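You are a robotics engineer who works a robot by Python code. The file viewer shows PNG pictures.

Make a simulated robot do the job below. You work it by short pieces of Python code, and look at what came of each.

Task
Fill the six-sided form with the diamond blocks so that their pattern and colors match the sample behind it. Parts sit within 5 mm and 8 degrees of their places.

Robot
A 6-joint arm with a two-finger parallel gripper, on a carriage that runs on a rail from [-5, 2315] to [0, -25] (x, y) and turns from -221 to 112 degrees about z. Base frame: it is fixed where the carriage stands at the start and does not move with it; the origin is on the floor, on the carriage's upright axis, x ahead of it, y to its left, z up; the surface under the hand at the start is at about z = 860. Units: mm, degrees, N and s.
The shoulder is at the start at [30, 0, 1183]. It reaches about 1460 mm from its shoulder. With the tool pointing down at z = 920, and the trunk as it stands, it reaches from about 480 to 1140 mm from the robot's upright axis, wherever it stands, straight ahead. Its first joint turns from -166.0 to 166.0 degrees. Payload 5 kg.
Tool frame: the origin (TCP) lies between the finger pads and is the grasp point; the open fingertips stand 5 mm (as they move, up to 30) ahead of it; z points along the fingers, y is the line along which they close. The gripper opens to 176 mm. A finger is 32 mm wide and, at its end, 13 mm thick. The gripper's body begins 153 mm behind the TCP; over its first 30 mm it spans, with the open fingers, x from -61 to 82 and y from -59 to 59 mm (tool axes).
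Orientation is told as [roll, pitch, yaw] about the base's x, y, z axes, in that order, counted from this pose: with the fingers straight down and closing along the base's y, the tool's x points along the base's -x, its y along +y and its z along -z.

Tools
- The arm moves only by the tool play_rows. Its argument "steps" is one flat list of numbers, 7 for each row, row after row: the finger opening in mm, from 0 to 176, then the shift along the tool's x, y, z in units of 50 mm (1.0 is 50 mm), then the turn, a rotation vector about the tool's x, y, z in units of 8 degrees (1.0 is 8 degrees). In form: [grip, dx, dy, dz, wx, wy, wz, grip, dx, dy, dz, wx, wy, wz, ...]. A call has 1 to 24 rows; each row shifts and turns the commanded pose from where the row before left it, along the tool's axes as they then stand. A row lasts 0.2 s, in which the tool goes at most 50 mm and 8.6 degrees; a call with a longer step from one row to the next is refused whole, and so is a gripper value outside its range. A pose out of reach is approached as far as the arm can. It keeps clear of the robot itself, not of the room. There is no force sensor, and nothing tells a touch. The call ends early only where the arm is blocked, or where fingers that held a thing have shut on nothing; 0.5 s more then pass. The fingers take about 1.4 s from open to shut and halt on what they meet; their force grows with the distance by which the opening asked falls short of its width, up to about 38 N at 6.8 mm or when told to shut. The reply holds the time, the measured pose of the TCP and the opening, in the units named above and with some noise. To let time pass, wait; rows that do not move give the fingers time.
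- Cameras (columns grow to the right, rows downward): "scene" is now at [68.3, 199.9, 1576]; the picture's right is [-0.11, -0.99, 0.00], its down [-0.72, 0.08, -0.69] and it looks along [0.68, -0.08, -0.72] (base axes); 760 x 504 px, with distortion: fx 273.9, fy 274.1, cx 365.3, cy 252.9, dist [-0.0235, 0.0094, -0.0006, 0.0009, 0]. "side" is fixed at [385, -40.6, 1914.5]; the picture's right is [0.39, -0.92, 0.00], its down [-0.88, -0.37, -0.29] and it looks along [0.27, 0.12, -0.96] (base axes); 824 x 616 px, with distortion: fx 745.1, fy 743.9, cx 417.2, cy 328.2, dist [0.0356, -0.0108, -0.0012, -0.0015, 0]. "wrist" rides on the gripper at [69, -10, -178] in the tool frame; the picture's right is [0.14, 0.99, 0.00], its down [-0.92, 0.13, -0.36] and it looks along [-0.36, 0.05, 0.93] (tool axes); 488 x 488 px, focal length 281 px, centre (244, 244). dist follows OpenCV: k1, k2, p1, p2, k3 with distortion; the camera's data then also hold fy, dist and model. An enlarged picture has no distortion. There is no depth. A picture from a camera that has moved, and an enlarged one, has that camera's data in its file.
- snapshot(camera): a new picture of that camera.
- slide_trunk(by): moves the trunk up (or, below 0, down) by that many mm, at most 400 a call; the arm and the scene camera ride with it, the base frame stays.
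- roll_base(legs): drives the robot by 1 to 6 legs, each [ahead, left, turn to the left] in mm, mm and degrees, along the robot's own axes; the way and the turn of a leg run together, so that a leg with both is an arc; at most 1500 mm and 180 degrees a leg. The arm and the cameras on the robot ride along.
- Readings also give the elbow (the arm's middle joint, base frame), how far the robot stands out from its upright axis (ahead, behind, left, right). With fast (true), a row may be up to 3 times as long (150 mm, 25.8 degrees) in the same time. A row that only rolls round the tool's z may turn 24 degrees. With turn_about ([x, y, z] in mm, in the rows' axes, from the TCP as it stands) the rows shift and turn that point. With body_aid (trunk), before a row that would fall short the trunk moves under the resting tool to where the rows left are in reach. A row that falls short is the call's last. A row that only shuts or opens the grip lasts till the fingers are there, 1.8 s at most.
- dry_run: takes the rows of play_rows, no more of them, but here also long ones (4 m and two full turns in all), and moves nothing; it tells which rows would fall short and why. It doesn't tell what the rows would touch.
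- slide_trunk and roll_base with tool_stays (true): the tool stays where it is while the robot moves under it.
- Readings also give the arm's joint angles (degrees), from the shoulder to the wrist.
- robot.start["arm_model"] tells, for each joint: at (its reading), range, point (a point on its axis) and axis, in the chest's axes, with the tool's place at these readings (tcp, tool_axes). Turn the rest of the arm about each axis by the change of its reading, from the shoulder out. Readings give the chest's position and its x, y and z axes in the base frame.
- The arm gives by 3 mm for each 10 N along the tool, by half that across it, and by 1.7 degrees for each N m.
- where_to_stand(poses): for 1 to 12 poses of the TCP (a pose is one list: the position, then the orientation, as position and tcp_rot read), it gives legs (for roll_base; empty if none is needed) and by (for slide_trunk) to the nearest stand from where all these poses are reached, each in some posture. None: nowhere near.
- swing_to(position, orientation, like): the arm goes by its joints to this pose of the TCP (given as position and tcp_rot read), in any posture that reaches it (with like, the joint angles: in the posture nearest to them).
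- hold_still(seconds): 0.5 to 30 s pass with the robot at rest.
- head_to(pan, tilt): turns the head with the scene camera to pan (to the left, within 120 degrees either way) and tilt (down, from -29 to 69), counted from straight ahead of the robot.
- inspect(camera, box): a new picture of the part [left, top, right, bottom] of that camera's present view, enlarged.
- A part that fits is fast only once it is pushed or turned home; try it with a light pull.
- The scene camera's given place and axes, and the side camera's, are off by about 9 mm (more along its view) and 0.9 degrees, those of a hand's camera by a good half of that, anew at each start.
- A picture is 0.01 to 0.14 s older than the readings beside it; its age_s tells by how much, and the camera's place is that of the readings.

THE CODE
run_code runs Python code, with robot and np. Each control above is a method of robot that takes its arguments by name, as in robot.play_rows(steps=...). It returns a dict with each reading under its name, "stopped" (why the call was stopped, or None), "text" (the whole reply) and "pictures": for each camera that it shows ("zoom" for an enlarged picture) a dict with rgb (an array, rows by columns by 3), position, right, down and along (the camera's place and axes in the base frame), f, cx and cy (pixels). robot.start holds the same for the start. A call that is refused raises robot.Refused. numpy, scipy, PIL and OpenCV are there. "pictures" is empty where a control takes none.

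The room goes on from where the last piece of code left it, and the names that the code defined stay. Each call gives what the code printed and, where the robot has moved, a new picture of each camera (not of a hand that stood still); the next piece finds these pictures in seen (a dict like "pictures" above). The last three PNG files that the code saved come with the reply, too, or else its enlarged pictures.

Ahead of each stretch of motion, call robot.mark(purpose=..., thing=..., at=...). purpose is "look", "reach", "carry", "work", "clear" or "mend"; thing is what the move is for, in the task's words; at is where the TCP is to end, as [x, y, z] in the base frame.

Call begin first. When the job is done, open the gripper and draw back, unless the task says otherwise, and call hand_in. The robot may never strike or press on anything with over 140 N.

Request:
begin()

```text
The code runs in /workdir/runs/start0.
time: 0.0
position: [658.2, 273.2, 1199.3]
tcp_rot: [0.1, 0.0, 0.0]
grip_width: 176.0
joint angles: [-23.6, 21.2, 0.0, 104.8, 0.0, 54.0, 23.6]
elbow: [282.3, 110.3, 1772.4]
trunk travel left (down, up): [-150.0, 200.0]
robot x, y, heading: [1.0, -0.7, 0.1]
stands out: [725.0, 247.0, 2545.0, 256.0]
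chest position: [-0.1, -0.4, 1182.1]
chest axes: [[1.0, 0.0, 0.0], [0.0, 1.0, 0.0], [0.0, 0.0, 1.0]]
head pan, tilt: [-6.5, 46.4]
at 0 s; pictures: scene, wrist, side
```

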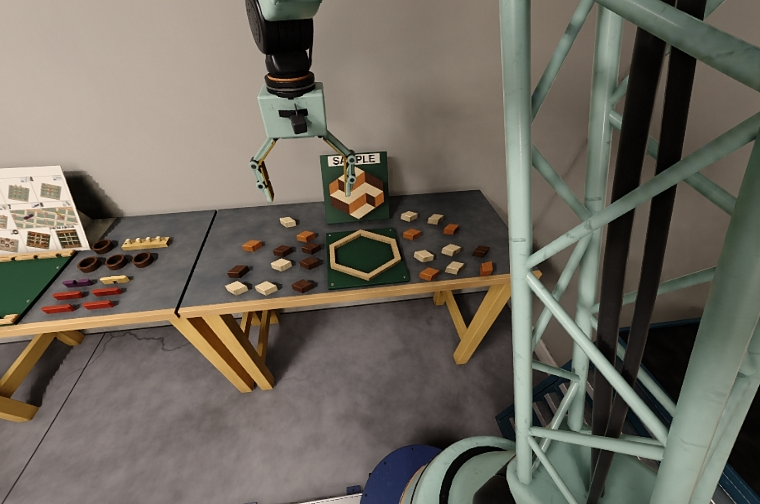

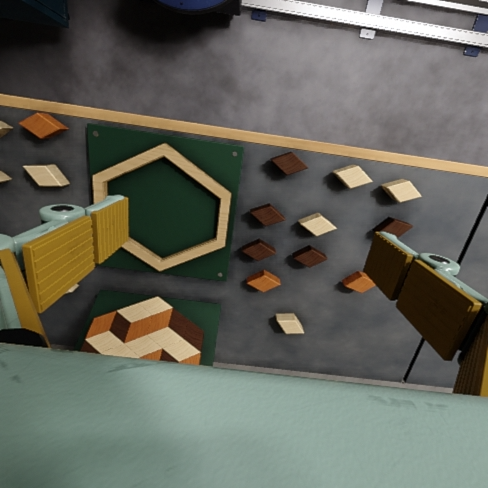

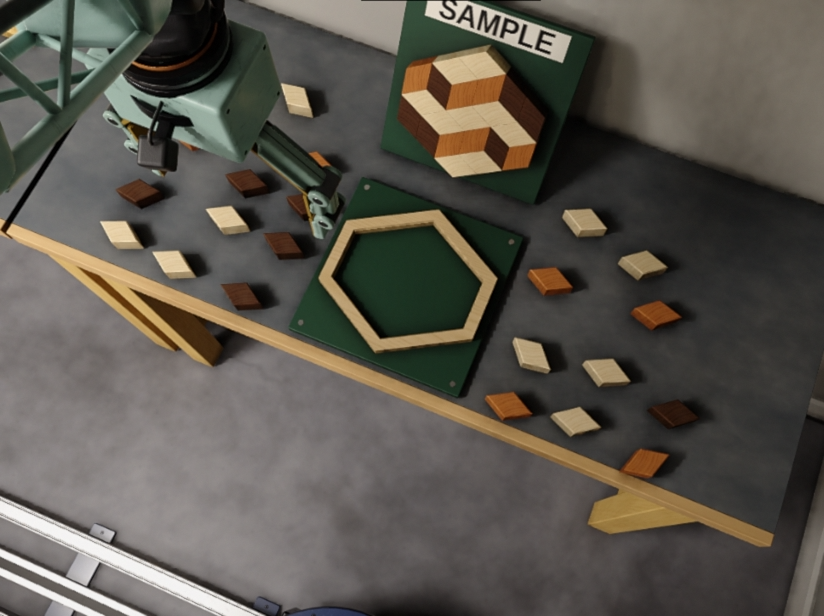

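```python
import cv2, json
from PIL import Image
print(robot.start.keys())
for k,v in robot.start.items():
    if k not in('pictures',): print(k, v)
for c,p in robot.start['pictures'].items():
    print(c,{k:v for k,v in p.items() if k!='rgb'})
r=robot.inspect(camera='side',box=[380,20,580,200])
z1=r['pictures']['zoom']; print({k:v for k,v in z1.items() if k!='rgb'}, z1['rgb'].shape)
r=robot.inspect(camera='side',box=[300,180,520,380])
z2=r['pictures']['zoom']
r=robot.inspect(camera='scene',box=[300,140,420,300])
z3=r['pictures']['zoom']
```

```text
dict_keys(['stopped', 'text', 'time', 'position', 'tcp_rot', 'grip_width', 'joint angles', 'elbow', 'trunk travel left (down, up)', 'robot x, y, heading', 'stands out', 'chest position', 'chest axes', 'head pan, tilt', 'pictures', 'arm_model'])
stopped None
text time: 0.0
position: [658.2, 273.2, 1199.3]
tcp_rot: [0.1, 0.0, 0.0]
grip_width: 176.0
joint angles: [-23.6, 21.2, 0.0, 104.8, 0.0, 54.0, 23.6]
elbow: [282.3, 110.3, 1772.4]
trunk travel left (down, up): [-150.0, 200.0]
robot x, y, heading: [1.0, -0.7, 0.1]
stands out: [725.0, 247.0, 2545.0, 256.0]
chest position: [-0.1, -0.4, 1182.1]
chest axes: [[1.0, 0.0, 0.0], [0.0, 1.0, 0.0], [0.0, 0.0, 1.0]]
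head pan, tilt: [-6.5, 46.4]
time 0.0
position [658.2, 273.2, 1199.3]
tcp_rot [0.1, 0.0, 0.0]
grip_width 176.0
joint angles [-23.6, 21.2, 0.0, 104.8, 0.0, 54.0, 23.6]
elbow [282.3, 110.3, 1772.4]
trunk travel left (down, up) [-150.0, 200.0]
robot x, y, heading [1.0, -0.7, 0.1]
stands out [725.0, 247.0, 2545.0, 256.0]
chest position [-0.1, -0.4, 1182.1]
chest axes [[1.0, 0.0, 0.0], [0.0, 1.0, 0.0], [0.0, 0.0, 1.0]]
head pan, tilt [-6.5, 46.4]
arm_model {'at': [-23.55, 21.25, 0.0, 104.79, 0.0, 53.95, 23.55], 'range': [[-164.0, 164.0], [-84.0, 118.0], [0.0, 0.0], [2.0, 147.0], [-164.0, 164.0], [-115.0, 115.0], [-172.0, 172.0]], 'point': [[30.0, 0.0, -178.0], [30.0, 0.0, 0.0], [94.8, 28.2, 181.6], [284.3, 110.8, 589.1], [420.1, 170.0, 536.9], [657.2, 273.4, 348.7], [657.2, 273.4, 278.7]], 'axis': [[0.0, 0.0, -1.0], [-0.3996, 0.9167, 0.0], [0.0, 0.0, 0.0], [-0.3996, 0.9167, 0.0], [0.7412, 0.3231, -0.5884], [-0.3996, 0.9167, 0.0], [0.0001, 0.0, -1.0]], 'slides': [False, False, False, False, False, False, False], 'tcp': [657.3, 273.4, 15.7], 'tool_axes': [[-1.0, 0.0, -0.0001], [0.0, 1.0, 0.0], [0.0001, 0.0, -1.0]]}
scene {'position': array([  68.3,  199.9, 1576. ]), 'right': array([-0.1136, -0.9935,  0.    ]), 'down': array([-0.7197,  0.0823, -0.6894]), 'along': array([ 0.6849, -0.0783, -0.7244]), 'f': 273.9, 'cx': 365.3, 'cy': 252.9, 'fy': 274.1, 'dist': array([-0.0235,  0.0094, -0.0006,  0.0009,  0.    ]), 'model': 'radial', 'age_s': 0.033}
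wrist {'position': array([ 589.1,  264.7, 1377. ]), 'right': array([-0.1373,  0.9905,  0.0012]), 'down': array([0.923 , 0.1275, 0.3629]), 'along': array([ 0.3593,  0.0509, -0.9318]), 'f': 280.8, 'cx': 244.0, 'cy': 244.0, 'age_s': 0.024}
side {'position': array([ 385. ,  -40.6, 1914.5]), 'right': array([ 0.3919, -0.92  ,  0.    ]), 'down': array([-0.8792, -0.3745, -0.2945]), 'along': array([ 0.2709,  0.1154, -0.9557]), 'f': 745.1, 'cx': 417.2, 'cy': 328.2, 'fy': 743.9, 'dist': array([ 0.0356, -0.0108, -0.0012, -0.0015,  0.    ]), 'model': 'radial', 'age_s': 0.031}
{'position': array([ 385. ,  -40.6, 1914.5]), 'right': array([ 0.3919, -0.92  ,  0.    ]), 'down': array([-0.8792, -0.3745, -0.2945]), 'along': array([ 0.2709,  0.1154, -0.9557]), 'f': 2560.5, 'cx': 196.5, 'cy': 1053.1, 'age_s': 0.031} (613, 824, 3)
at 0 s; pictures: 002_zoom.png, 003_zoom.png, 004_zoom.png
```

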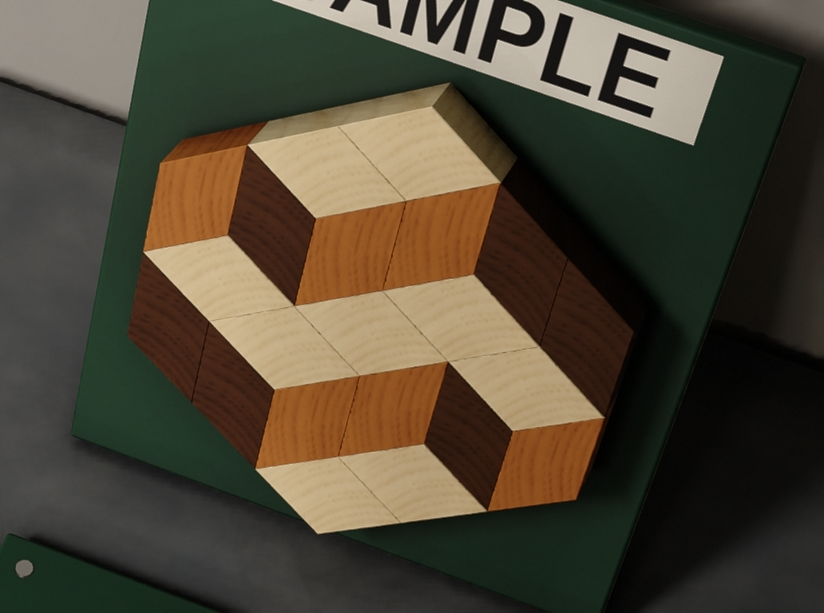

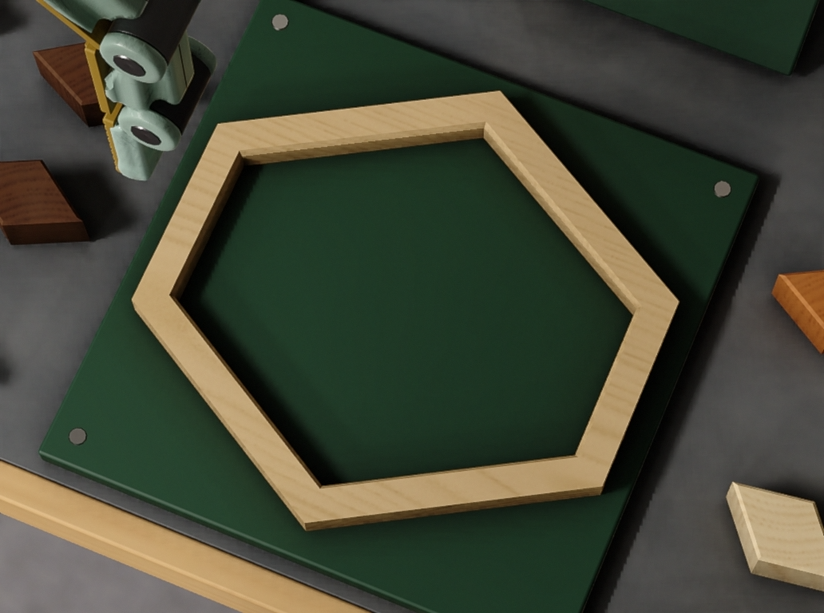

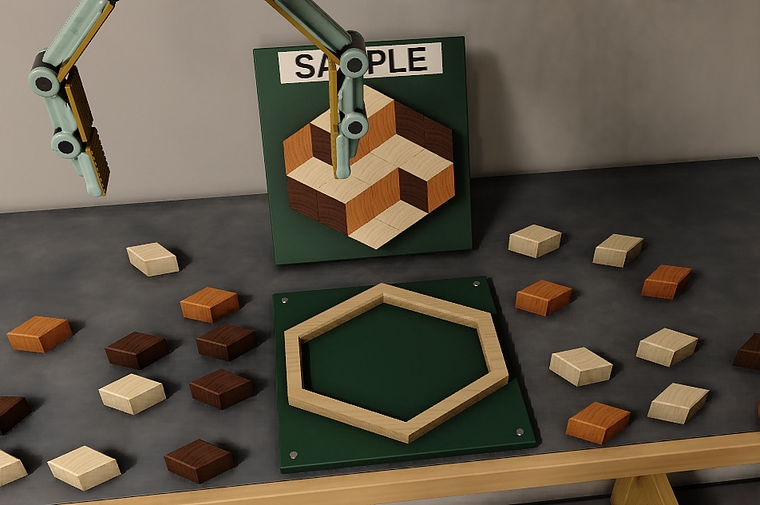

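```python
def zoom(cam,box):
    return robot.inspect(camera=cam,box=[int(b) for b in box])['pictures']['zoom']
a=zoom('scene',[395,235,475,290]); print(a['f'],a['rgb'].shape)
b=zoom('side',[480,330,640,450]); print(b['f'])
c=zoom('wrist',[230,140,340,250]); print(c['f'],c['rgb'].shape)
```

```text
2507.4 (505, 760, 3)
3801.0
1245.6 (488, 488, 3)
at 0 s; pictures: 005_zoom.png, 006_zoom.png, 007_zoom.png
```

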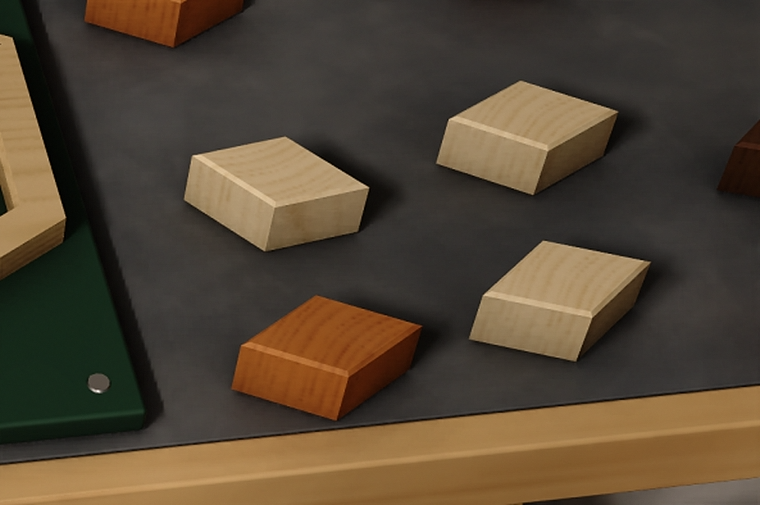

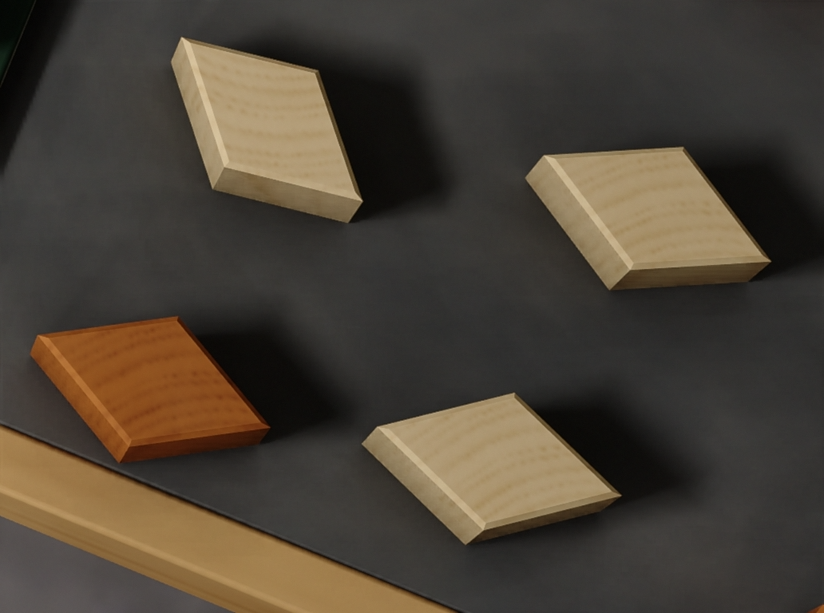

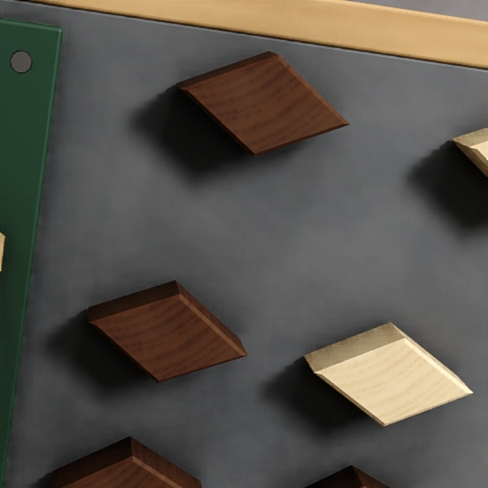

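```python
import time, pickle
from scipy.spatial.transform import Rotation as Rot
from scipy.optimize import least_squares
from scipy import ndimage as ndi
def camR(p): 
    R=np.array([p['right'],p['down'],p['along']],float).T
    u,s,vt=np.linalg.svd(R); return u@vt
def mosaic(cam,box,tile,fo):
    l,t,r,b=box; tw,th=tile
    zs=[]
    nx=int(np.ceil((r-l-tw)/(tw*0.85)))+1; ny=int(np.ceil((b-t-th)/(th*0.85)))+1
    for y in np.linspace(t,b-th,ny):
        for x in np.linspace(l,r-tw,nx):
            zs.append(zoom(cam,[round(x),round(y),round(x)+tw,round(y)+th]))
    return zs
t0=time.time()
ZS={}
ZS['side']=mosaic('side',[80,20,730,500],(138,103),0)
ZS['scene']=mosaic('scene',[210,140,520,310],(127,84),0)
ZS['wrist']=mosaic('wrist',[0,95,440,365],(82,82),0)
print(time.time()-t0,[len(v) for v in ZS.values()])
for k,v in ZS.items():
    print(k,[(z['f'],z['cx'],z['cy'],z['rgb'].shape) for z in v[:3]])
print([ (z['position'],z['along']) for z in ZS['wrist'][:5]])
```

```text
67.7418372631073 [36, 9, 28]
side [(4459.2, 1998.7, 1828.3, (613, 824, 3)), (4462.9, 1398.9, 1833.9, (613, 824, 3)), (4469.9, 788.3, 1838.9, (613, 824, 3))]
scene [(1618.3, 927.2, 673.8, (505, 760, 3)), (1632.2, 379.4, 676.0, (505, 760, 3)), (1625.7, -164.6, 675.0, (505, 760, 3))]
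wrist [(1670.9, 1452.1, 886.7, (488, 488, 3)), (1670.9, 1095.0, 886.7, (488, 488, 3)), (1670.9, 743.9, 886.7, (488, 488, 3))]
[(array([ 589.1,  264.7, 1377. ]), array([ 0.3593,  0.0509, -0.9318])), (array([ 589.1,  264.7, 1377. ]), array([ 0.3593,  0.0509, -0.9318])), (array([ 589.1,  264.7, 1377. ]), array([ 0.3593,  0.0509, -0.9318])), (array([ 589.1,  264.7, 1377. ]), array([ 0.3593,  0.0509, -0.9318])), (array([ 589.1,  264.7, 1377. ]), array([ 0.3593,  0.0509, -0.9318]))]
at 0 s; pictures: 078_zoom.png, 079_zoom.png, 080_zoom.png
```

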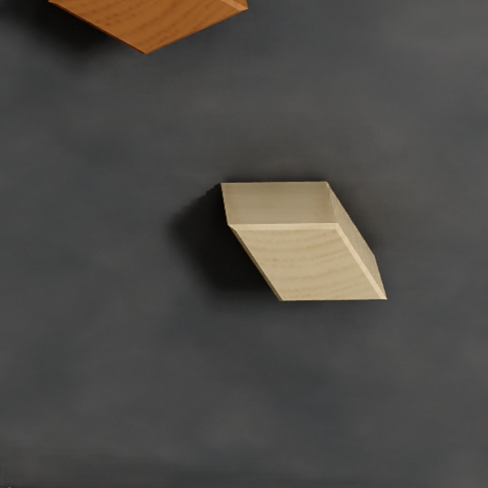

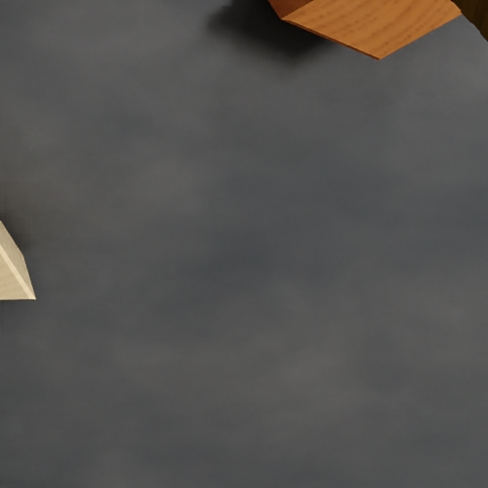

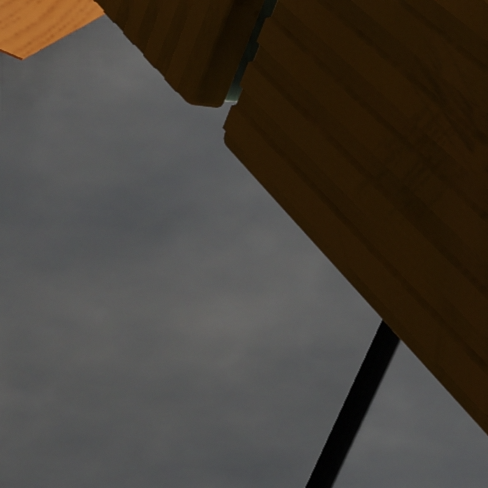

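```python
def stitch(zs,fo=None):
    if fo is None: fo=np.mean([z['f'] for z in zs])
    # pixel convention: treat pixel centre at index+0.5 (checked below)
    xs=[];ys=[]
    for z in zs:
        h,w=z['rgb'].shape[:2]
        xs+= [(0-z['cx'])/z['f'],(w-z['cx'])/z['f']]; ys+=[(0-z['cy'])/z['f'],(h-z['cy'])/z['f']]
    cx=-min(xs)*fo; cy=-min(ys)*fo
    W=int((max(xs)-min(xs))*fo);H=int((max(ys)-min(ys))*fo)
    acc=np.zeros((H,W,3),np.float32);wt=np.zeros((H,W),np.float32)
    for z in zs:
        h,w=z['rgb'].shape[:2]
        s=fo/z['f']
        M=np.array([[s,0,cx-0.5-s*(z['cx']-0.5)],[0,s,cy-0.5-s*(z['cy']-0.5)]])
        yy,xx=np.mgrid[:h,:w]
        m=np.minimum(np.minimum(xx,w-1-xx),np.minimum(yy,h-1-yy)).astype(np.float32); m=np.clip(m-1,0,40)**2
        im=cv2.warpAffine(z['rgb'].astype(np.float32),M,(W,H),flags=cv2.INTER_LINEAR)
        mm=cv2.warpAffine(m,M,(W,H))
        acc+=im*mm[...,None];wt+=mm
    out=dict(zs[0]); out.update(rgb=(acc/np.maximum(wt,1e-6)[...,None]).clip(0,255).astype(np.uint8),f=fo,cx=cx,cy=cy,valid=wt>0)
    return out
M0={k:stitch(v) for k,v in ZS.items()}
def proj(p,P,R=None,C=None):
    R=camR(p) if R is None else R; C=np.array(p['position']) if C is None else C
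    q=(np.asarray(P,float)-C)@R
    return np.stack([p['f']*q[...,0]/q[...,2]+p['cx']-0.5,p['f']*q[...,1]/q[...,2]+p['cy']-0.5],-1)
def ray(p,uv,R=None):
    R=camR(p) if R is None else R
    uv=np.asarray(uv,float)
    d=np.stack([(uv[...,0]+0.5-p['cx'])/p['f'],(uv[...,1]+0.5-p['cy'])/p['f'],np.ones(uv.shape[:-1])],-1)@R.T
    return d/np.linalg.norm(d,axis=-1,keepdims=True)
def back(p,uv,z,R=None,C=None):
    d=ray(p,uv,R); C=np.array(p['position']) if C is None else C
    return C+d*((z-C[2])/d[...,2])[...,None]
def ortho(p,z,xr,yr,s,R=None,C=None):
    # up = +x, left = +y
    xs=xr[1]-np.arange(int((xr[1]-xr[0])*s))/s; ys=yr[1]-np.arange(int((yr[1]-yr[0])*s))/s
    X,Y=np.meshgrid(xs,ys,indexing='ij')
    uv=proj(p,np.stack([X,Y,np.full_like(X,z)],-1),R,C).astype(np.float32)
    return cv2.remap(p['rgb'],uv[...,0],uv[...,1],cv2.INTER_LINEAR)
def save(n,im): Image.fromarray(im).save(n)
for k,p in M0.items():
    print(k,p['rgb'].shape)
    save(f'o_{k}.png',ortho(p,880,(560,1060),(-350,600),1.4))
```

```text
side (2854, 3862, 3)
scene (1022, 1857, 3)
wrist (1606, 2618, 3)
at 0 s; pictures: o_side.png, o_scene.png, o_wrist.png
```

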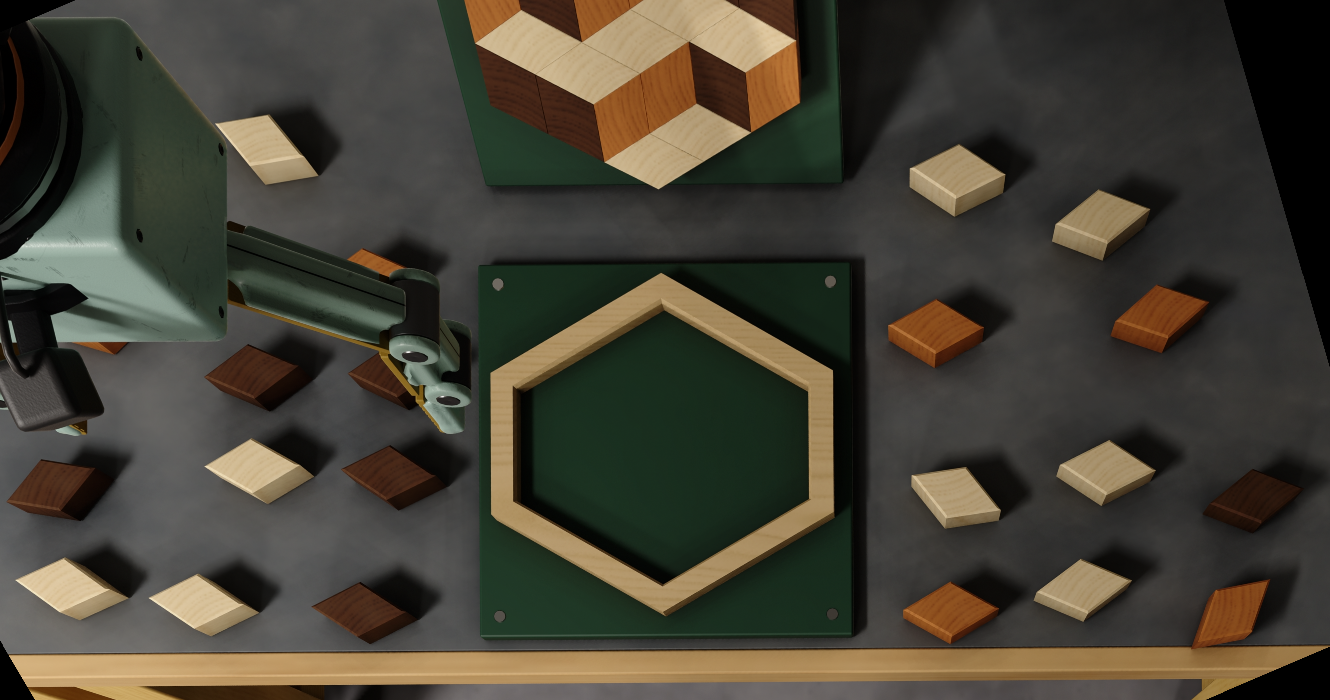

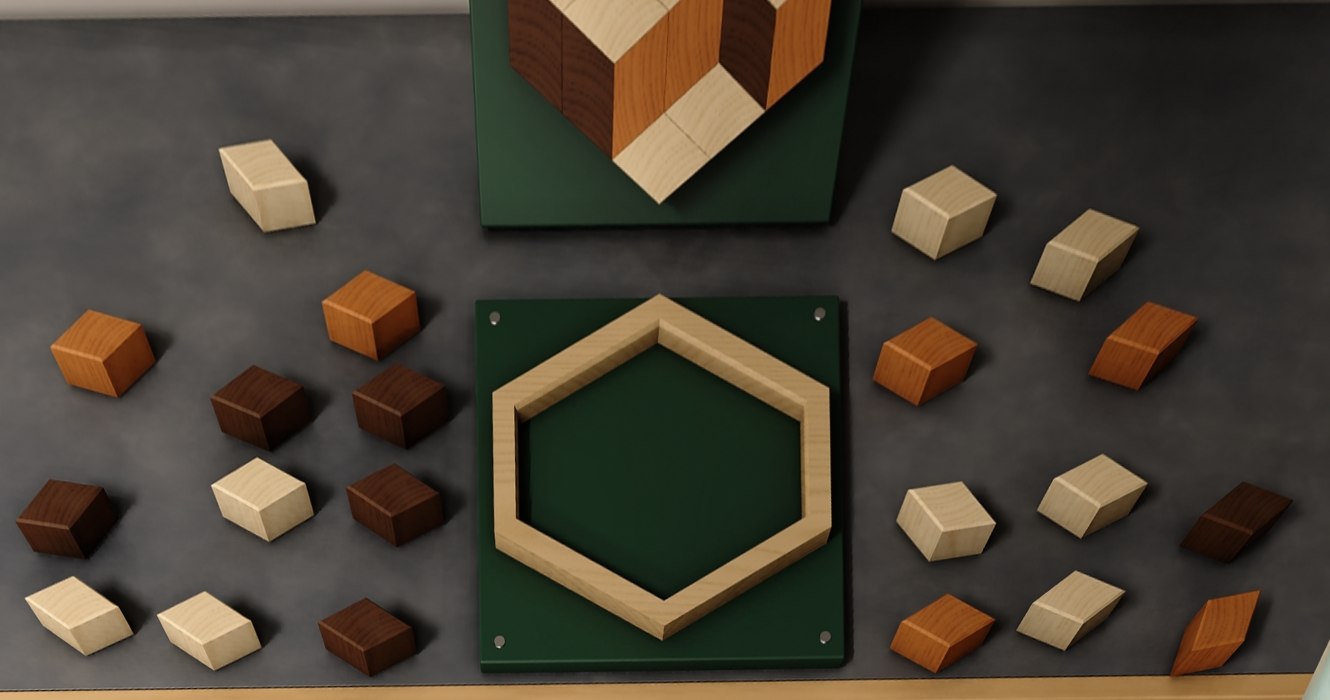

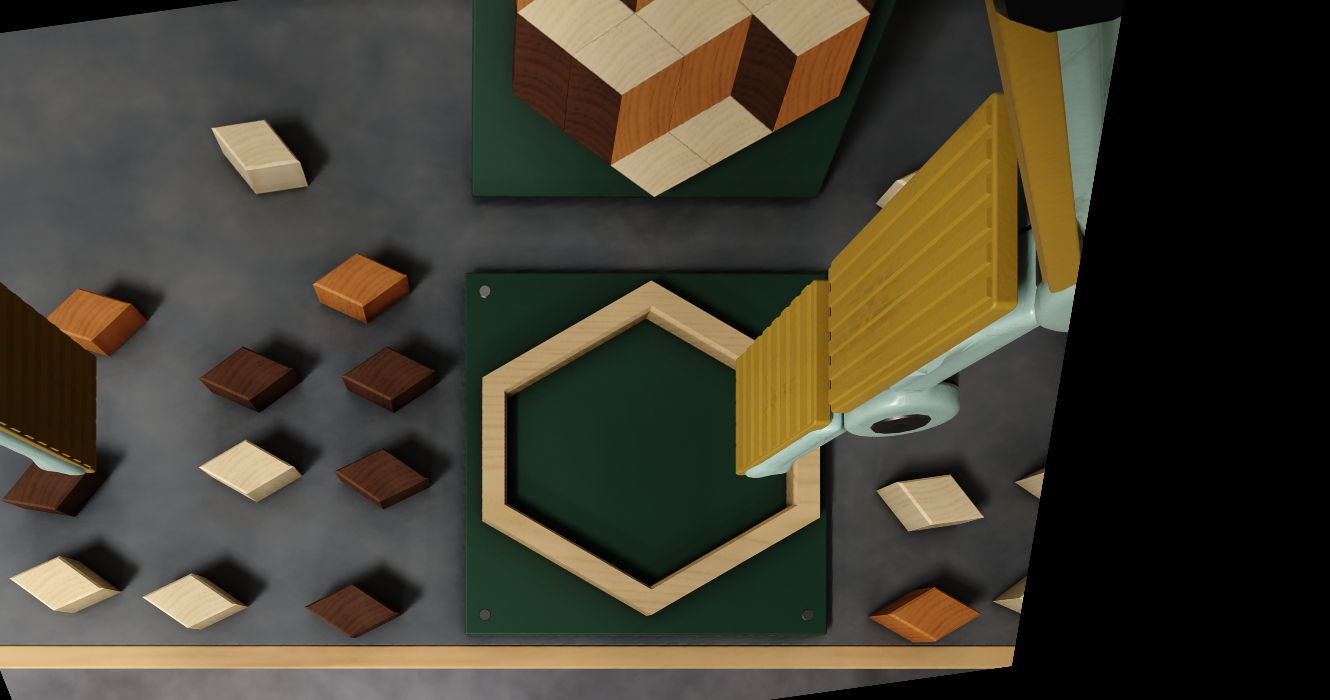

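```python
def o2w(u,v): return np.array([1060-v/1.4,600-u/1.4,880])
cor=[
 ((661,273),(659,294),(651,281)),((491,372),(493,392),(483,377)),((833,370),(829,387),None),
 ((269,115),(271,140),(264,120)),((250,345),(254,366),(243,347)),((250,439),(257,458),(245,440)),((390,446),(395,464),(382,449)),
 ((64,558),(74,576),(59,556)),((197,574),(205,591),(191,574)),((361,582),(367,598),(352,585)),((361,249),(365,270),(356,253)),
 ((966,467),(962,482),(951,475)),((950,582),(947,594),(935,587)),((959,144),(953,165),None),((1099,190),(1090,209),None),((936,299),(932,317),None),
 ((1157,285),(1149,302),None),((1109,440),(1102,454),None),((1253,469),(1244,482),None),((1081,559),(1075,571),None),((1269,579),(1259,591),None)]
cams=['side','scene','wrist']
obs=[]
for i,c in enumerate(cor):
    for j,k in enumerate(cams):
        if c[j] is not None: obs.append((i,j,proj(M0[k],o2w(*c[j]))))
def campose(p,d):
    return Rot.from_rotvec(np.radians(d[3:6])).as_matrix()@camR(p), np.array(p['position'])+d[:3]
def res(x):
    D=x[:18].reshape(3,6); zf,zb=x[18:20]; P=x[20:].reshape(-1,2)
    r=[]
    RC=[campose(M0[k],D[j]) for j,k in enumerate(cams)]
    for i,j,uv in obs:
        p=M0[cams[j]]; Q=np.r_[P[i],zf if i<3 else zb]
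        d=np.linalg.norm(Q-p['position'])
        r+=list((proj(p,Q,*RC[j])-uv)*d/p['f']/0.6)
    sg=np.array([[6,6,6,.55,.55,.55]]*2+[[3,3,3,.3,.3,.3]])
    return np.r_[r,(D/sg).ravel()]
x0=np.r_[np.zeros(18),885,880,np.array([o2w(*c[0])[:2] for c in cor]).ravel()]
s=least_squares(res,x0)
np.set_printoptions(precision=2,suppress=True,linewidth=150)
print(s.x[:18].reshape(3,6),s.x[18:20],np.sqrt(np.mean(s.fun**2)))
D0=s.x[:18].reshape(3,6); zb=s.x[19]
for j,k in enumerate(cams):
    save(f'o_{k}.png',ortho(M0[k],zb,(560,1060),(-350,600),1.4,*campose(M0[k],D0[j])))
```

```text
[[-3.41 -1.03 -5.12  0.19 -0.18 -0.04]
 [-1.34  9.19  4.66  0.02 -0.16 -0.41]
 [ 1.1  -2.07  0.33 -0.14 -0.08  0.38]] [871.57 872.49] 0.49532237648861815
at 0 s; pictures: o_side.png, o_scene.png, o_wrist.png
```

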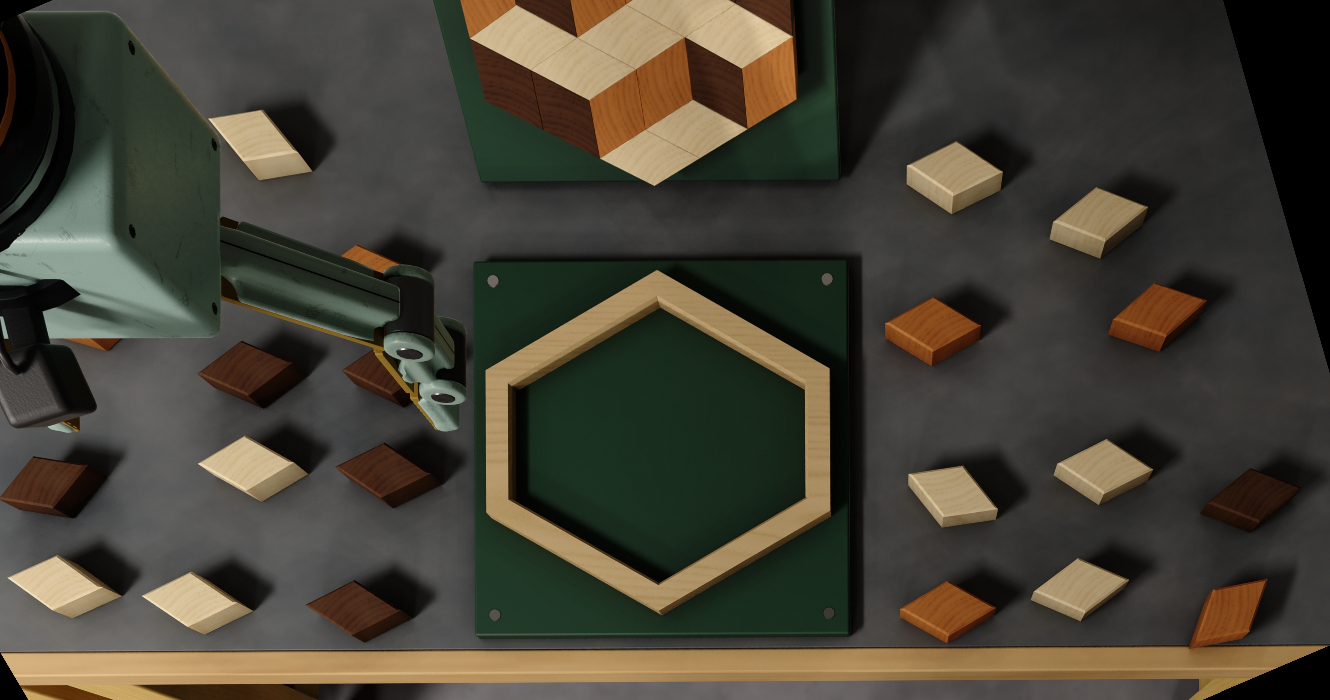

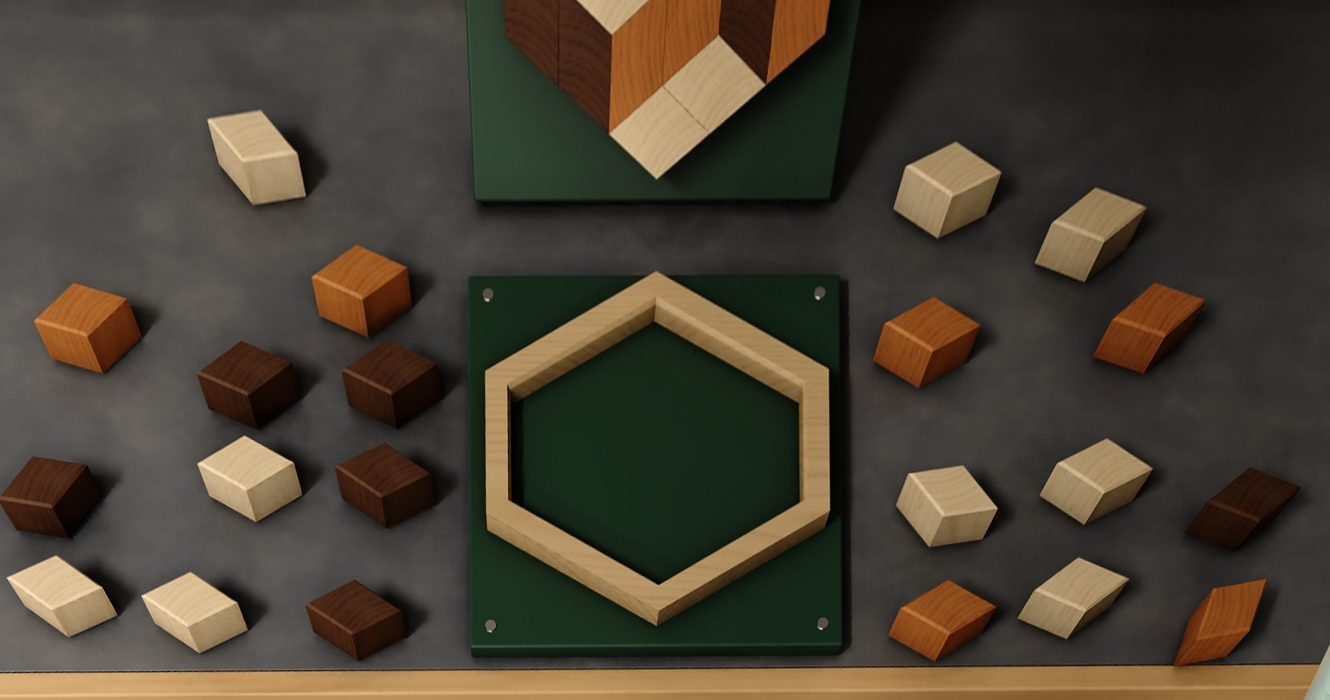

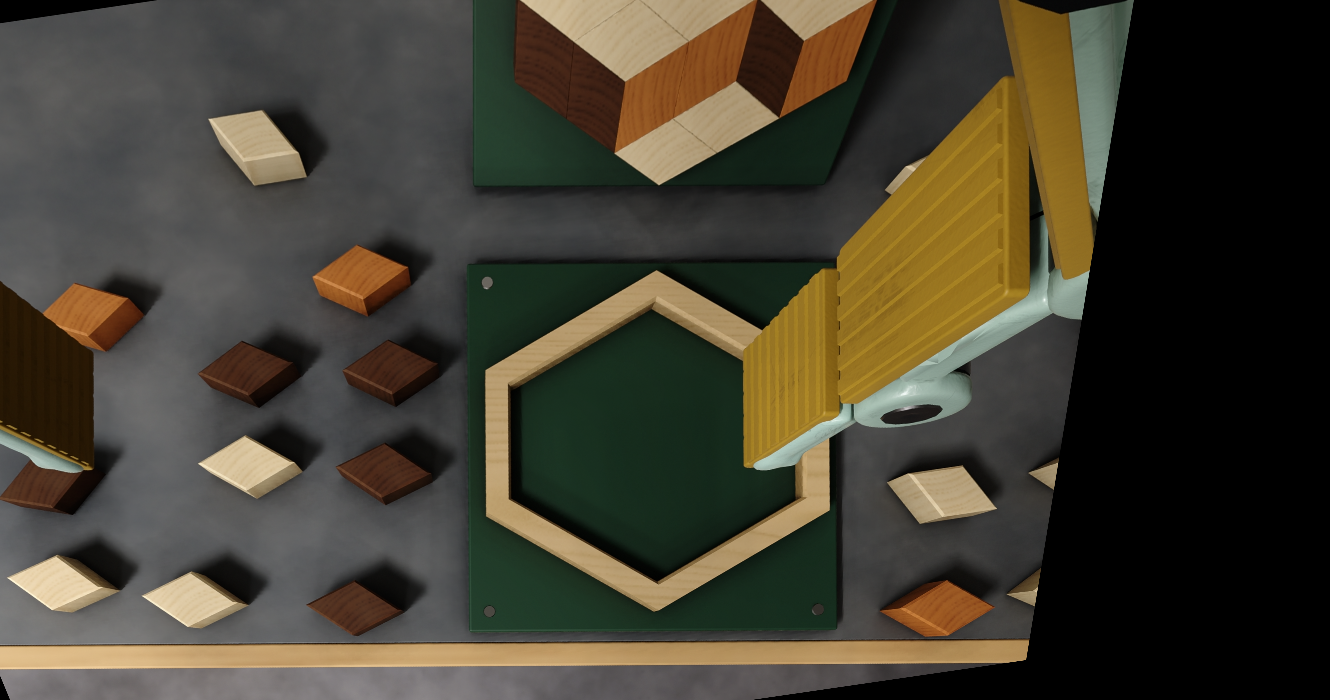

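```python
ini=dict(L0=((209,119),(297,150)),O0=((313,279),(409,266)),O1=((35,321),(126,293)),D0=((198,375),(293,364)),D1=((343,373),(439,364)),
L1=((198,465),(294,463)),D2=((336,469),(431,473)),D3=((1,502),(89,461)),L2=((8,579),(103,589)),L3=((142,596),(238,604)),D4=((306,605),(401,611)),
L4=((907,166),(1002,174)),L5=((1053,223),(1146,207)),O2=((885,326),(980,323)),O3=((1114,322),(1206,299)),L6=((908,479),(997,509)),L7=((1057,465),(1152,468)),
D5=((1206,503),(1299,488)),O4=((900,609),(996,606)),L8=((1035,592),(1128,579)),O5=((1196,641),(1266,579)))
B={}
for k,(p,q) in ini.items():
    p=o2w(*p);q=o2w(*q);c=(p+q)/2;d=p-q
    B[k]=np.array([c[0],c[1],np.degrees(np.arctan2(d[1],d[0]))])
S3=np.sqrt(3)
def Rz(a): 
    a=np.radians(a); return np.array([[np.cos(a),-np.sin(a),0],[np.sin(a),np.cos(a),0],[0,0,1]])
RH=np.array([[S3/2,0],[0,.5],[-S3/2,0],[0,-.5]])
def blk_local(a,h,c,cz=None):
    cz=c if cz is None else cz
    a2=a-2*c/(S3/2)
    return np.vstack([np.c_[RH*a,np.zeros(4)],np.c_[RH*a,np.full(4,h-cz)],np.c_[RH*a2,np.full(4,h)]])
def blk_verts(b,z0,sh): return blk_local(*sh)@Rz(b[2]).T+np.array([b[0],b[1],z0])
def hexv(ap):
    # apothems for normals at 30,90,150,... deg ; vertex i between face i-1 and face i
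    an=np.radians(30+60*np.arange(6)); N=np.c_[np.cos(an),np.sin(an)]
    return np.array([np.linalg.solve(N[[i-1,i]],[ap[i-1],ap[i]]) for i in range(6)])
def frame_verts(F):
    x,y,yaw,a1,a2,a3,w,zt,zf=F
    ap=np.array([a1,a2,a3]*2); vi=hexv(ap); vo=hexv(ap+w)
    V=np.vstack([np.c_[vi,np.full(6,zt)],np.c_[vo,np.full(6,zt)],np.c_[vi,np.full(6,zf)],np.c_[vo,np.full(6,zf)]])
    return V@Rz(yaw).T+np.array([x,y,0])
def frame_edges(V,C):
    E=[]
    cen=V[:6].mean(0)
    for i in range(6):
        j=(i+1)%6
        d=V[j]-V[i]; n=np.array([d[1],-d[0],0]); n/=np.linalg.norm(n)
        vi=C-V[i]; vi/=np.linalg.norm(vi); vo=C-V[6+i]; vo/=np.linalg.norm(vo)
        if vi@n>0: E.append((i,j))
        else: E.append((12+i,12+j))
        if vo@n<0: E.append((6+j,6+i))
        else: E.append((18+j,18+i))
    return E
def hull_edges(uv):
    h=cv2.convexHull(uv.astype(np.float32),returnPoints=False).ravel()
    return [(h[i],h[(i+1)%len(h)]) for i in range(len(h))]
def prep(p):
    if 'g' not in p: p['g']=cv2.GaussianBlur(p['rgb'].astype(np.float32),(0,0),0.7)
    return p['g']
def find_edge(p,u0,u1,rng,n=8,thr=4,tr=(0.15,0.85)):
    g=prep(p); H,W=g.shape[:2]
    d=u1-u0; L=np.linalg.norm(d)
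    if L<8: return []
    t=d/L; nn=np.array([-t[1],t[0]])
    n=max(2,min(n,int(L/6)))
    out=[]
    ss=np.arange(-rng-1,rng+1.01,0.25)
    for f in np.linspace(tr[0],tr[1],n):
        c=u0+d*f
        pts=c[None,None]+ss[None,:,None]*nn+np.array([-2,-1,0,1,2])[:,None,None]*t
        if pts[...,0].min()<2 or pts[...,1].min()<2 or pts[...,0].max()>W-3 or pts[...,1].max()>H-3: continue
        pr=np.stack([ndi.map_coordinates(g[...,k],[pts[...,1],pts[...,0]],order=1).mean(0) for k in range(3)],-1)
        if pr.sum(1).min()<0.5: continue
        gr=ndi.gaussian_filter1d(pr,2.5,axis=0,order=1)*4
        m=np.sqrt((gr**2).mean(1)+2*(gr[:,0]-gr[:,2])**2)
        mm=m*np.exp(-0.5*(ss/(rng*0.9))**2); mm[:4]=0;mm[-4:]=0
        i=int(np.argmax(mm))
        while 1<i<len(m)-2 and max(m[i-1],m[i+1])>m[i]: i+= 1 if m[i+1]>m[i-1] else -1
        if m[i]<thr or i<3 or i>len(m)-4: continue
        de=0.5*(m[i-1]-m[i+1])/(m[i-1]-2*m[i]+m[i+1]-1e-9)
        out.append(c+nn*(ss[i]+de*0.25))
    return out
def line_res(uv,I,J,Q):
    d=uv[J]-uv[I]; d/=np.linalg.norm(d,axis=1,keepdims=True); e=Q-uv[I]
    return d[:,0]*e[:,1]-d[:,1]*e[:,0]
def collect(p,R,C,V,E,rng_mm,n=8,thr=4):
    uv=proj(p,V,R,C); sc=p['f']/((V.mean(0)-C)@R[:,2])
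    if E is None: E=hull_edges(uv)
    I=[];J=[];Q=[]
    for i,j in E:
        for q in find_edge(p,uv[i],uv[j],max(2,rng_mm*sc),n,thr): I.append(i);J.append(j);Q.append(q)
    return np.array(I,int),np.array(J,int),np.array(Q).reshape(-1,2),sc
names=list(B)
skip={'side':['O1','O0','D1','L0'],'scene':[],'wrist':['O1','D3','L4','L5','O2','O3','L7','D5','L8','O5']}
c=o2w(657,441)
F=np.array([c[0],c[1],0.3,88,106,88,17,871.5,858.])
x=np.r_[D0.ravel(),853,39.5,20,1.5,1.5,F,np.array([B[k] for k in names]).ravel()]
def unpack(x): return x[:18].reshape(3,6),x[18],x[19:23],x[23:32],x[32:].reshape(-1,3)
for rng in (3,1.5,0.8):
    D,z0,sh,F,BB=unpack(x); O=[]
    for j,k in enumerate(cams):
        R,C=campose(M0[k],D[j])
        for i,nm in enumerate(names):
            if nm in skip[k]: continue
            O.append((j,i)+collect(M0[k],R,C,blk_verts(BB[i],z0,sh),None,rng))
        V=frame_verts(F); O.append((j,-1)+collect(M0[k],R,C,V,frame_edges(V,C),rng,16))
    def res(x):
        D,z0,sh,F,BB=unpack(x); RC=[campose(M0[k],D[j]) for j,k in enumerate(cams)]
        Vs=[blk_verts(b,z0,sh) for b in BB]+[frame_verts(F)]
        r=[line_res(proj(M0[cams[j]],Vs[i],*RC[j]),I,J,Q)/sc/0.3 for j,i,I,J,Q,sc in O if len(I)]
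        sg=np.array([[6,6,6,.55,.55,.55]]*2+[[3,3,3,.3,.3,.3]])
        return np.r_[np.concatenate(r),(D/sg).ravel()*0.5]
    s=least_squares(res,x,loss='soft_l1',f_scale=0.7,max_nfev=25,x_scale='jac'); x=s.x
    D,z0,sh,F,BB=unpack(x)
    print(rng,len(s.fun),np.median(np.abs(s.fun))*0.3,z0,sh,F)
print(D)
for k,b in zip(names,BB): B[k]=b.copy(); print(k,b)
def draw(p,R,C,objs,crop=None,sc=1,pts=None):
    im=p['rgb'].copy()
    o=np.zeros(2)
    if crop is not None:
        l,t,r,b=[int(v) for v in crop]; l=max(l,0);t=max(t,0); im=im[t:b,l:r]; o=np.array([l,t])
    im=cv2.resize(im,None,fx=sc,fy=sc,interpolation=cv2.INTER_CUBIC)
    for V,E in objs:
        uv=proj(p,V,R,C)
        for i,j in (hull_edges(uv) if E is None else E):
            a_,b_=[tuple(int(v) for v in np.round(((uv[m]-o+0.5)*sc-0.5)*16)) for m in (i,j)]
            cv2.line(im,a_,b_,(0,255,255),1,cv2.LINE_AA,4)
    if pts is not None:
        for q in pts: cv2.circle(im,tuple(int(v) for v in np.round(((q-o+0.5)*sc-0.5)*16)),24,(255,0,0),-1,cv2.LINE_AA,4)
    return im
for j,k in enumerate(cams):
    R,C=campose(M0[k],D[j]); V=frame_verts(F)
    uv=proj(M0[k],V,R,C); m=uv.mean(0); w=np.ptp(uv[:,0])
    save(f'f_{k}.png',draw(M0[k],R,C,[(V,frame_edges(V,C))]+[(blk_verts(b,z0,sh),None) for b in BB],[m[0]-w,m[1]-w*.6,m[0]+w,m[1]+w*.6],700/w))
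```

```text
3 2437 0.15053395282553897 850.7385755987294 [39.47 23.96 -0.99 -0.88] [744.7  130.29   0.42  88.11 105.57  88.37  16.83 874.99 859.86]
1.5 2601 0.0773337939890704 846.8274494157948 [39.63 25.2  -0.08 -0.39] [744.92 130.24   0.39  88.21 105.66  88.54  16.94 871.78 856.66]
0.8 2608 0.07572976415393344 846.8236603248203 [39.64 25.22 -0.05 -0.16] [745.38 130.31   0.38  88.24 105.69  88.55  16.94 871.85 856.7 ]
[[-1.01 -1.71 -4.61  0.19 -0.04 -0.  ]
 [-2.45 10.91  2.81 -0.08 -0.25 -0.5 ]
 [ 0.87 -1.3   0.34 -0.27 -0.05  0.38]]
L0 [962.62 418.96  69.55]
O0 [865.53 342.8   95.84]
O1 [838.61 541.7  103.68]
D0 [796.64 424.74  96.2 ]
D1 [797.55 321.39  93.5 ]
L1 [729.12 424.17  90.84]
D2 [724.01 326.35  85.83]
D3 [715.25 568.72 110.26]
L2 [643.75 560.52  84.16]
L3 [631.87 464.44  85.91]
D4 [625.94 347.44  86.81]
L4 [939.43 -82.06  86.39]
L5 [ 906.87 -186.22   99.01]
O2 [828.37 -66.59  88.72]
O3 [ 838.75 -228.75  101.49]
L6 [709.19 -81.03  68.48]
L7 [ 727.07 -189.73   86.64]
D5 [ 706.48 -296.28   99.13]
O4 [625.75 -77.43  90.82]
L8 [ 642.1  -172.82   96.97]
O5 [ 624.46 -280.05  131.02]
at 0 s; pictures: f_side.png, f_scene.png, f_wrist.png
```

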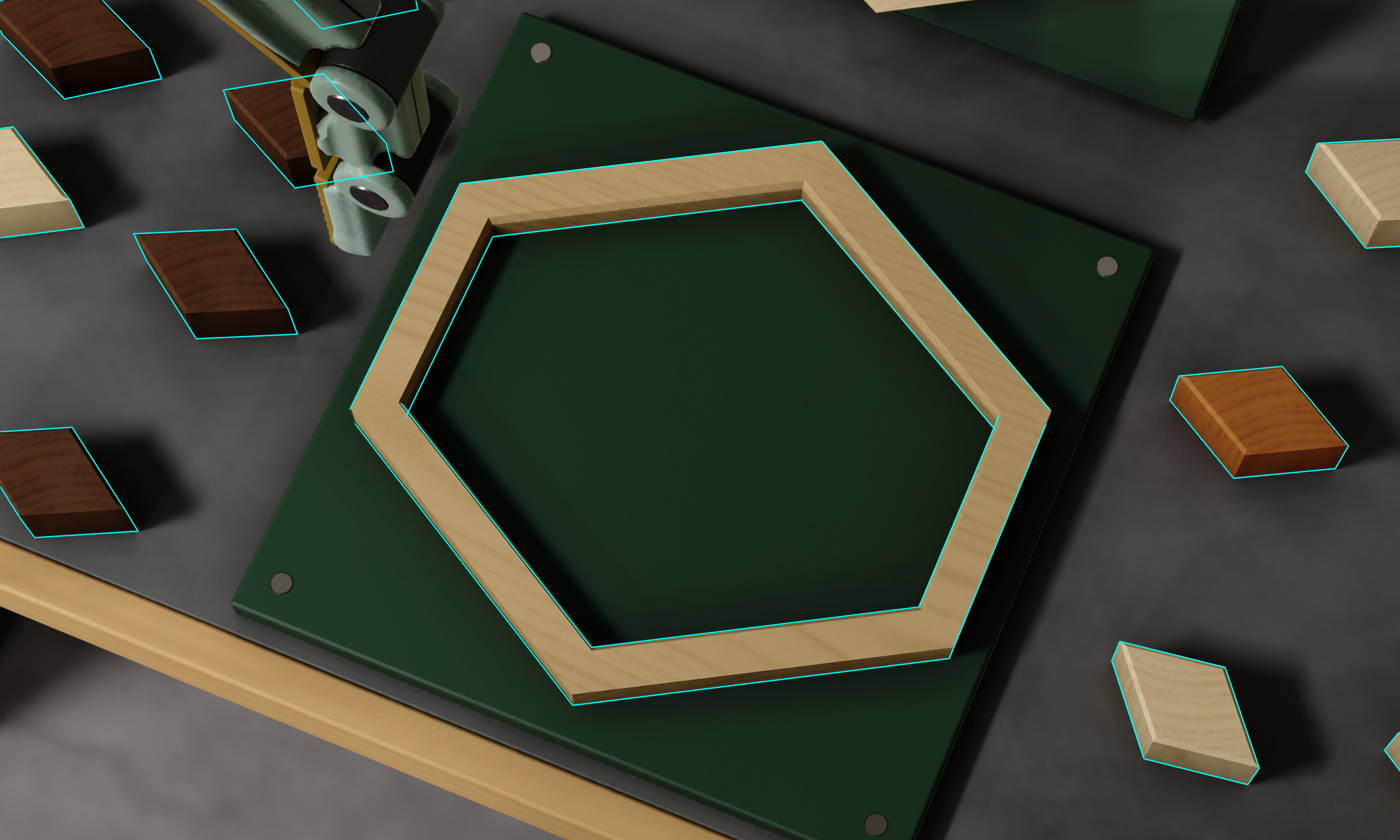

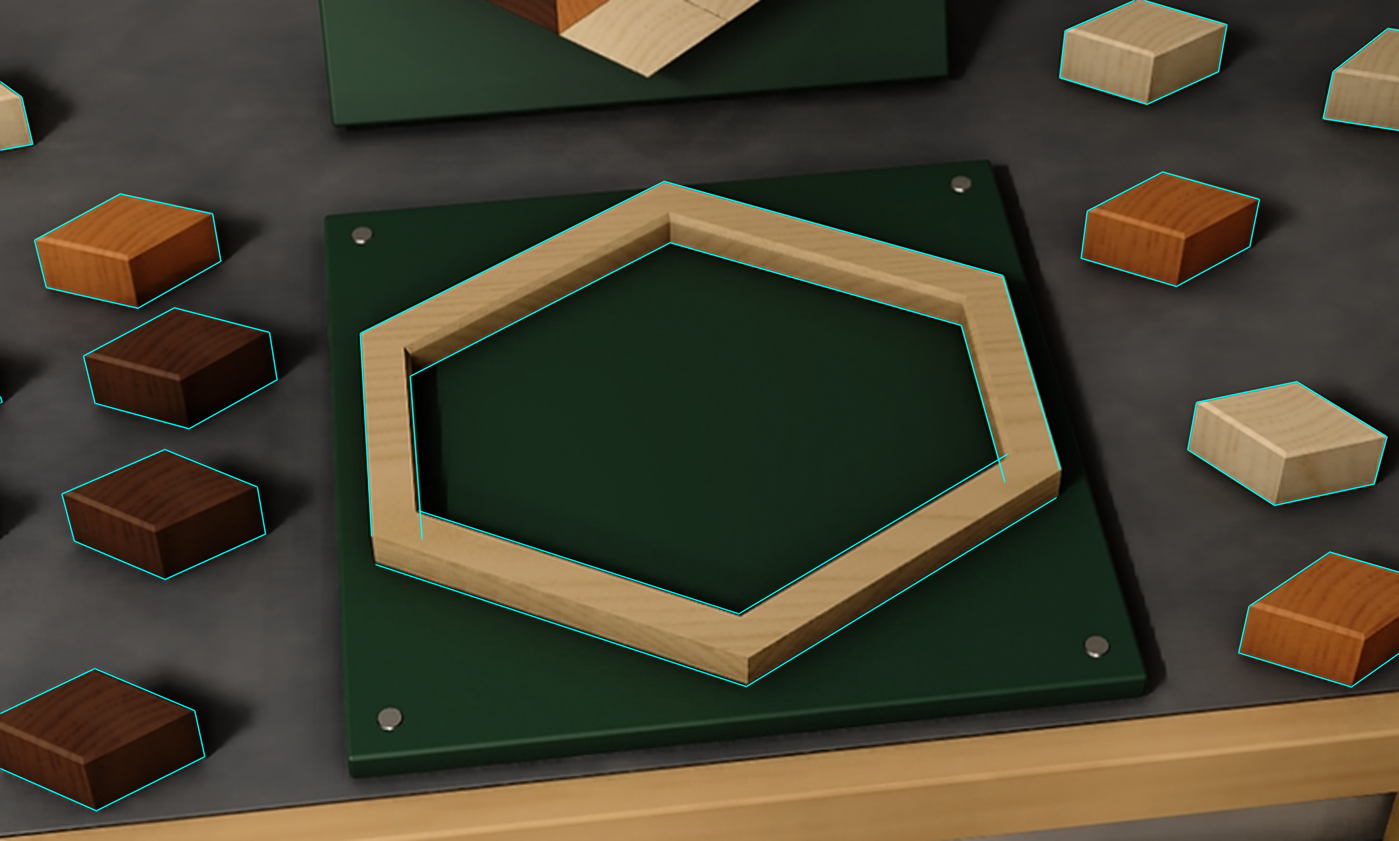

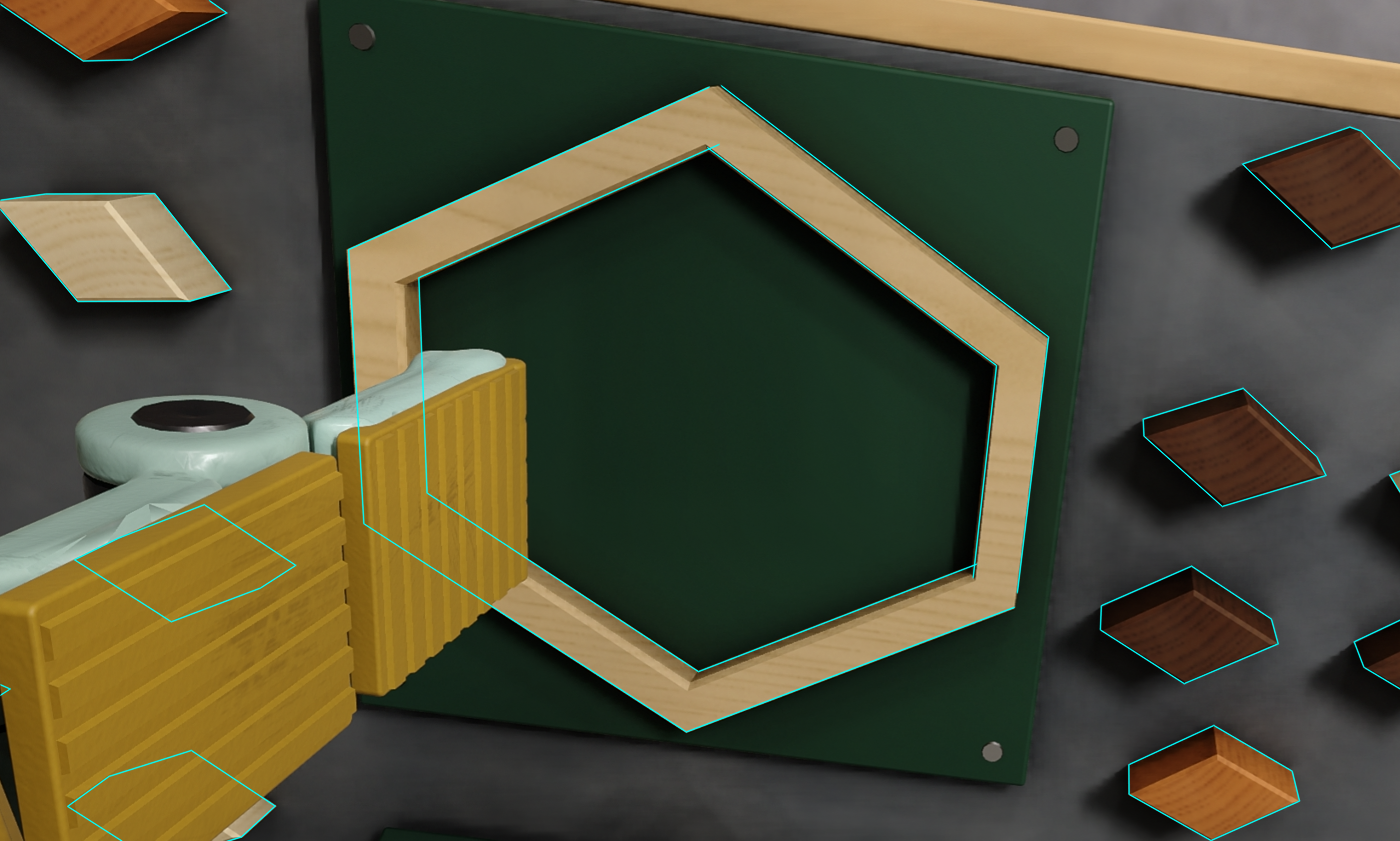

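```python
ims=[]
for k,nm in (('side','L4'),('side','L3'),('scene','L3'),('wrist','L0'),('wrist','L6'),('wrist','L1')):
    j=cams.index(k); R,C=campose(M0[k],D[j]); V=blk_verts(B[nm],z0,sh); uv=proj(M0[k],V,R,C); m=(uv.max(0)+uv.min(0))/2; w=int(np.ptp(uv[:,0])*0.6)
    im=draw(M0[k],R,C,[],[m[0]-w,m[1]-w*.8,m[0]+w,m[1]+w*.8],250/w)
    ims.append(cv2.resize(im,(500,400)))
save('a.png',np.vstack([np.hstack(ims[:3]),np.hstack(ims[3:])]))
```

```text
at 0 s; pictures: a.png
```

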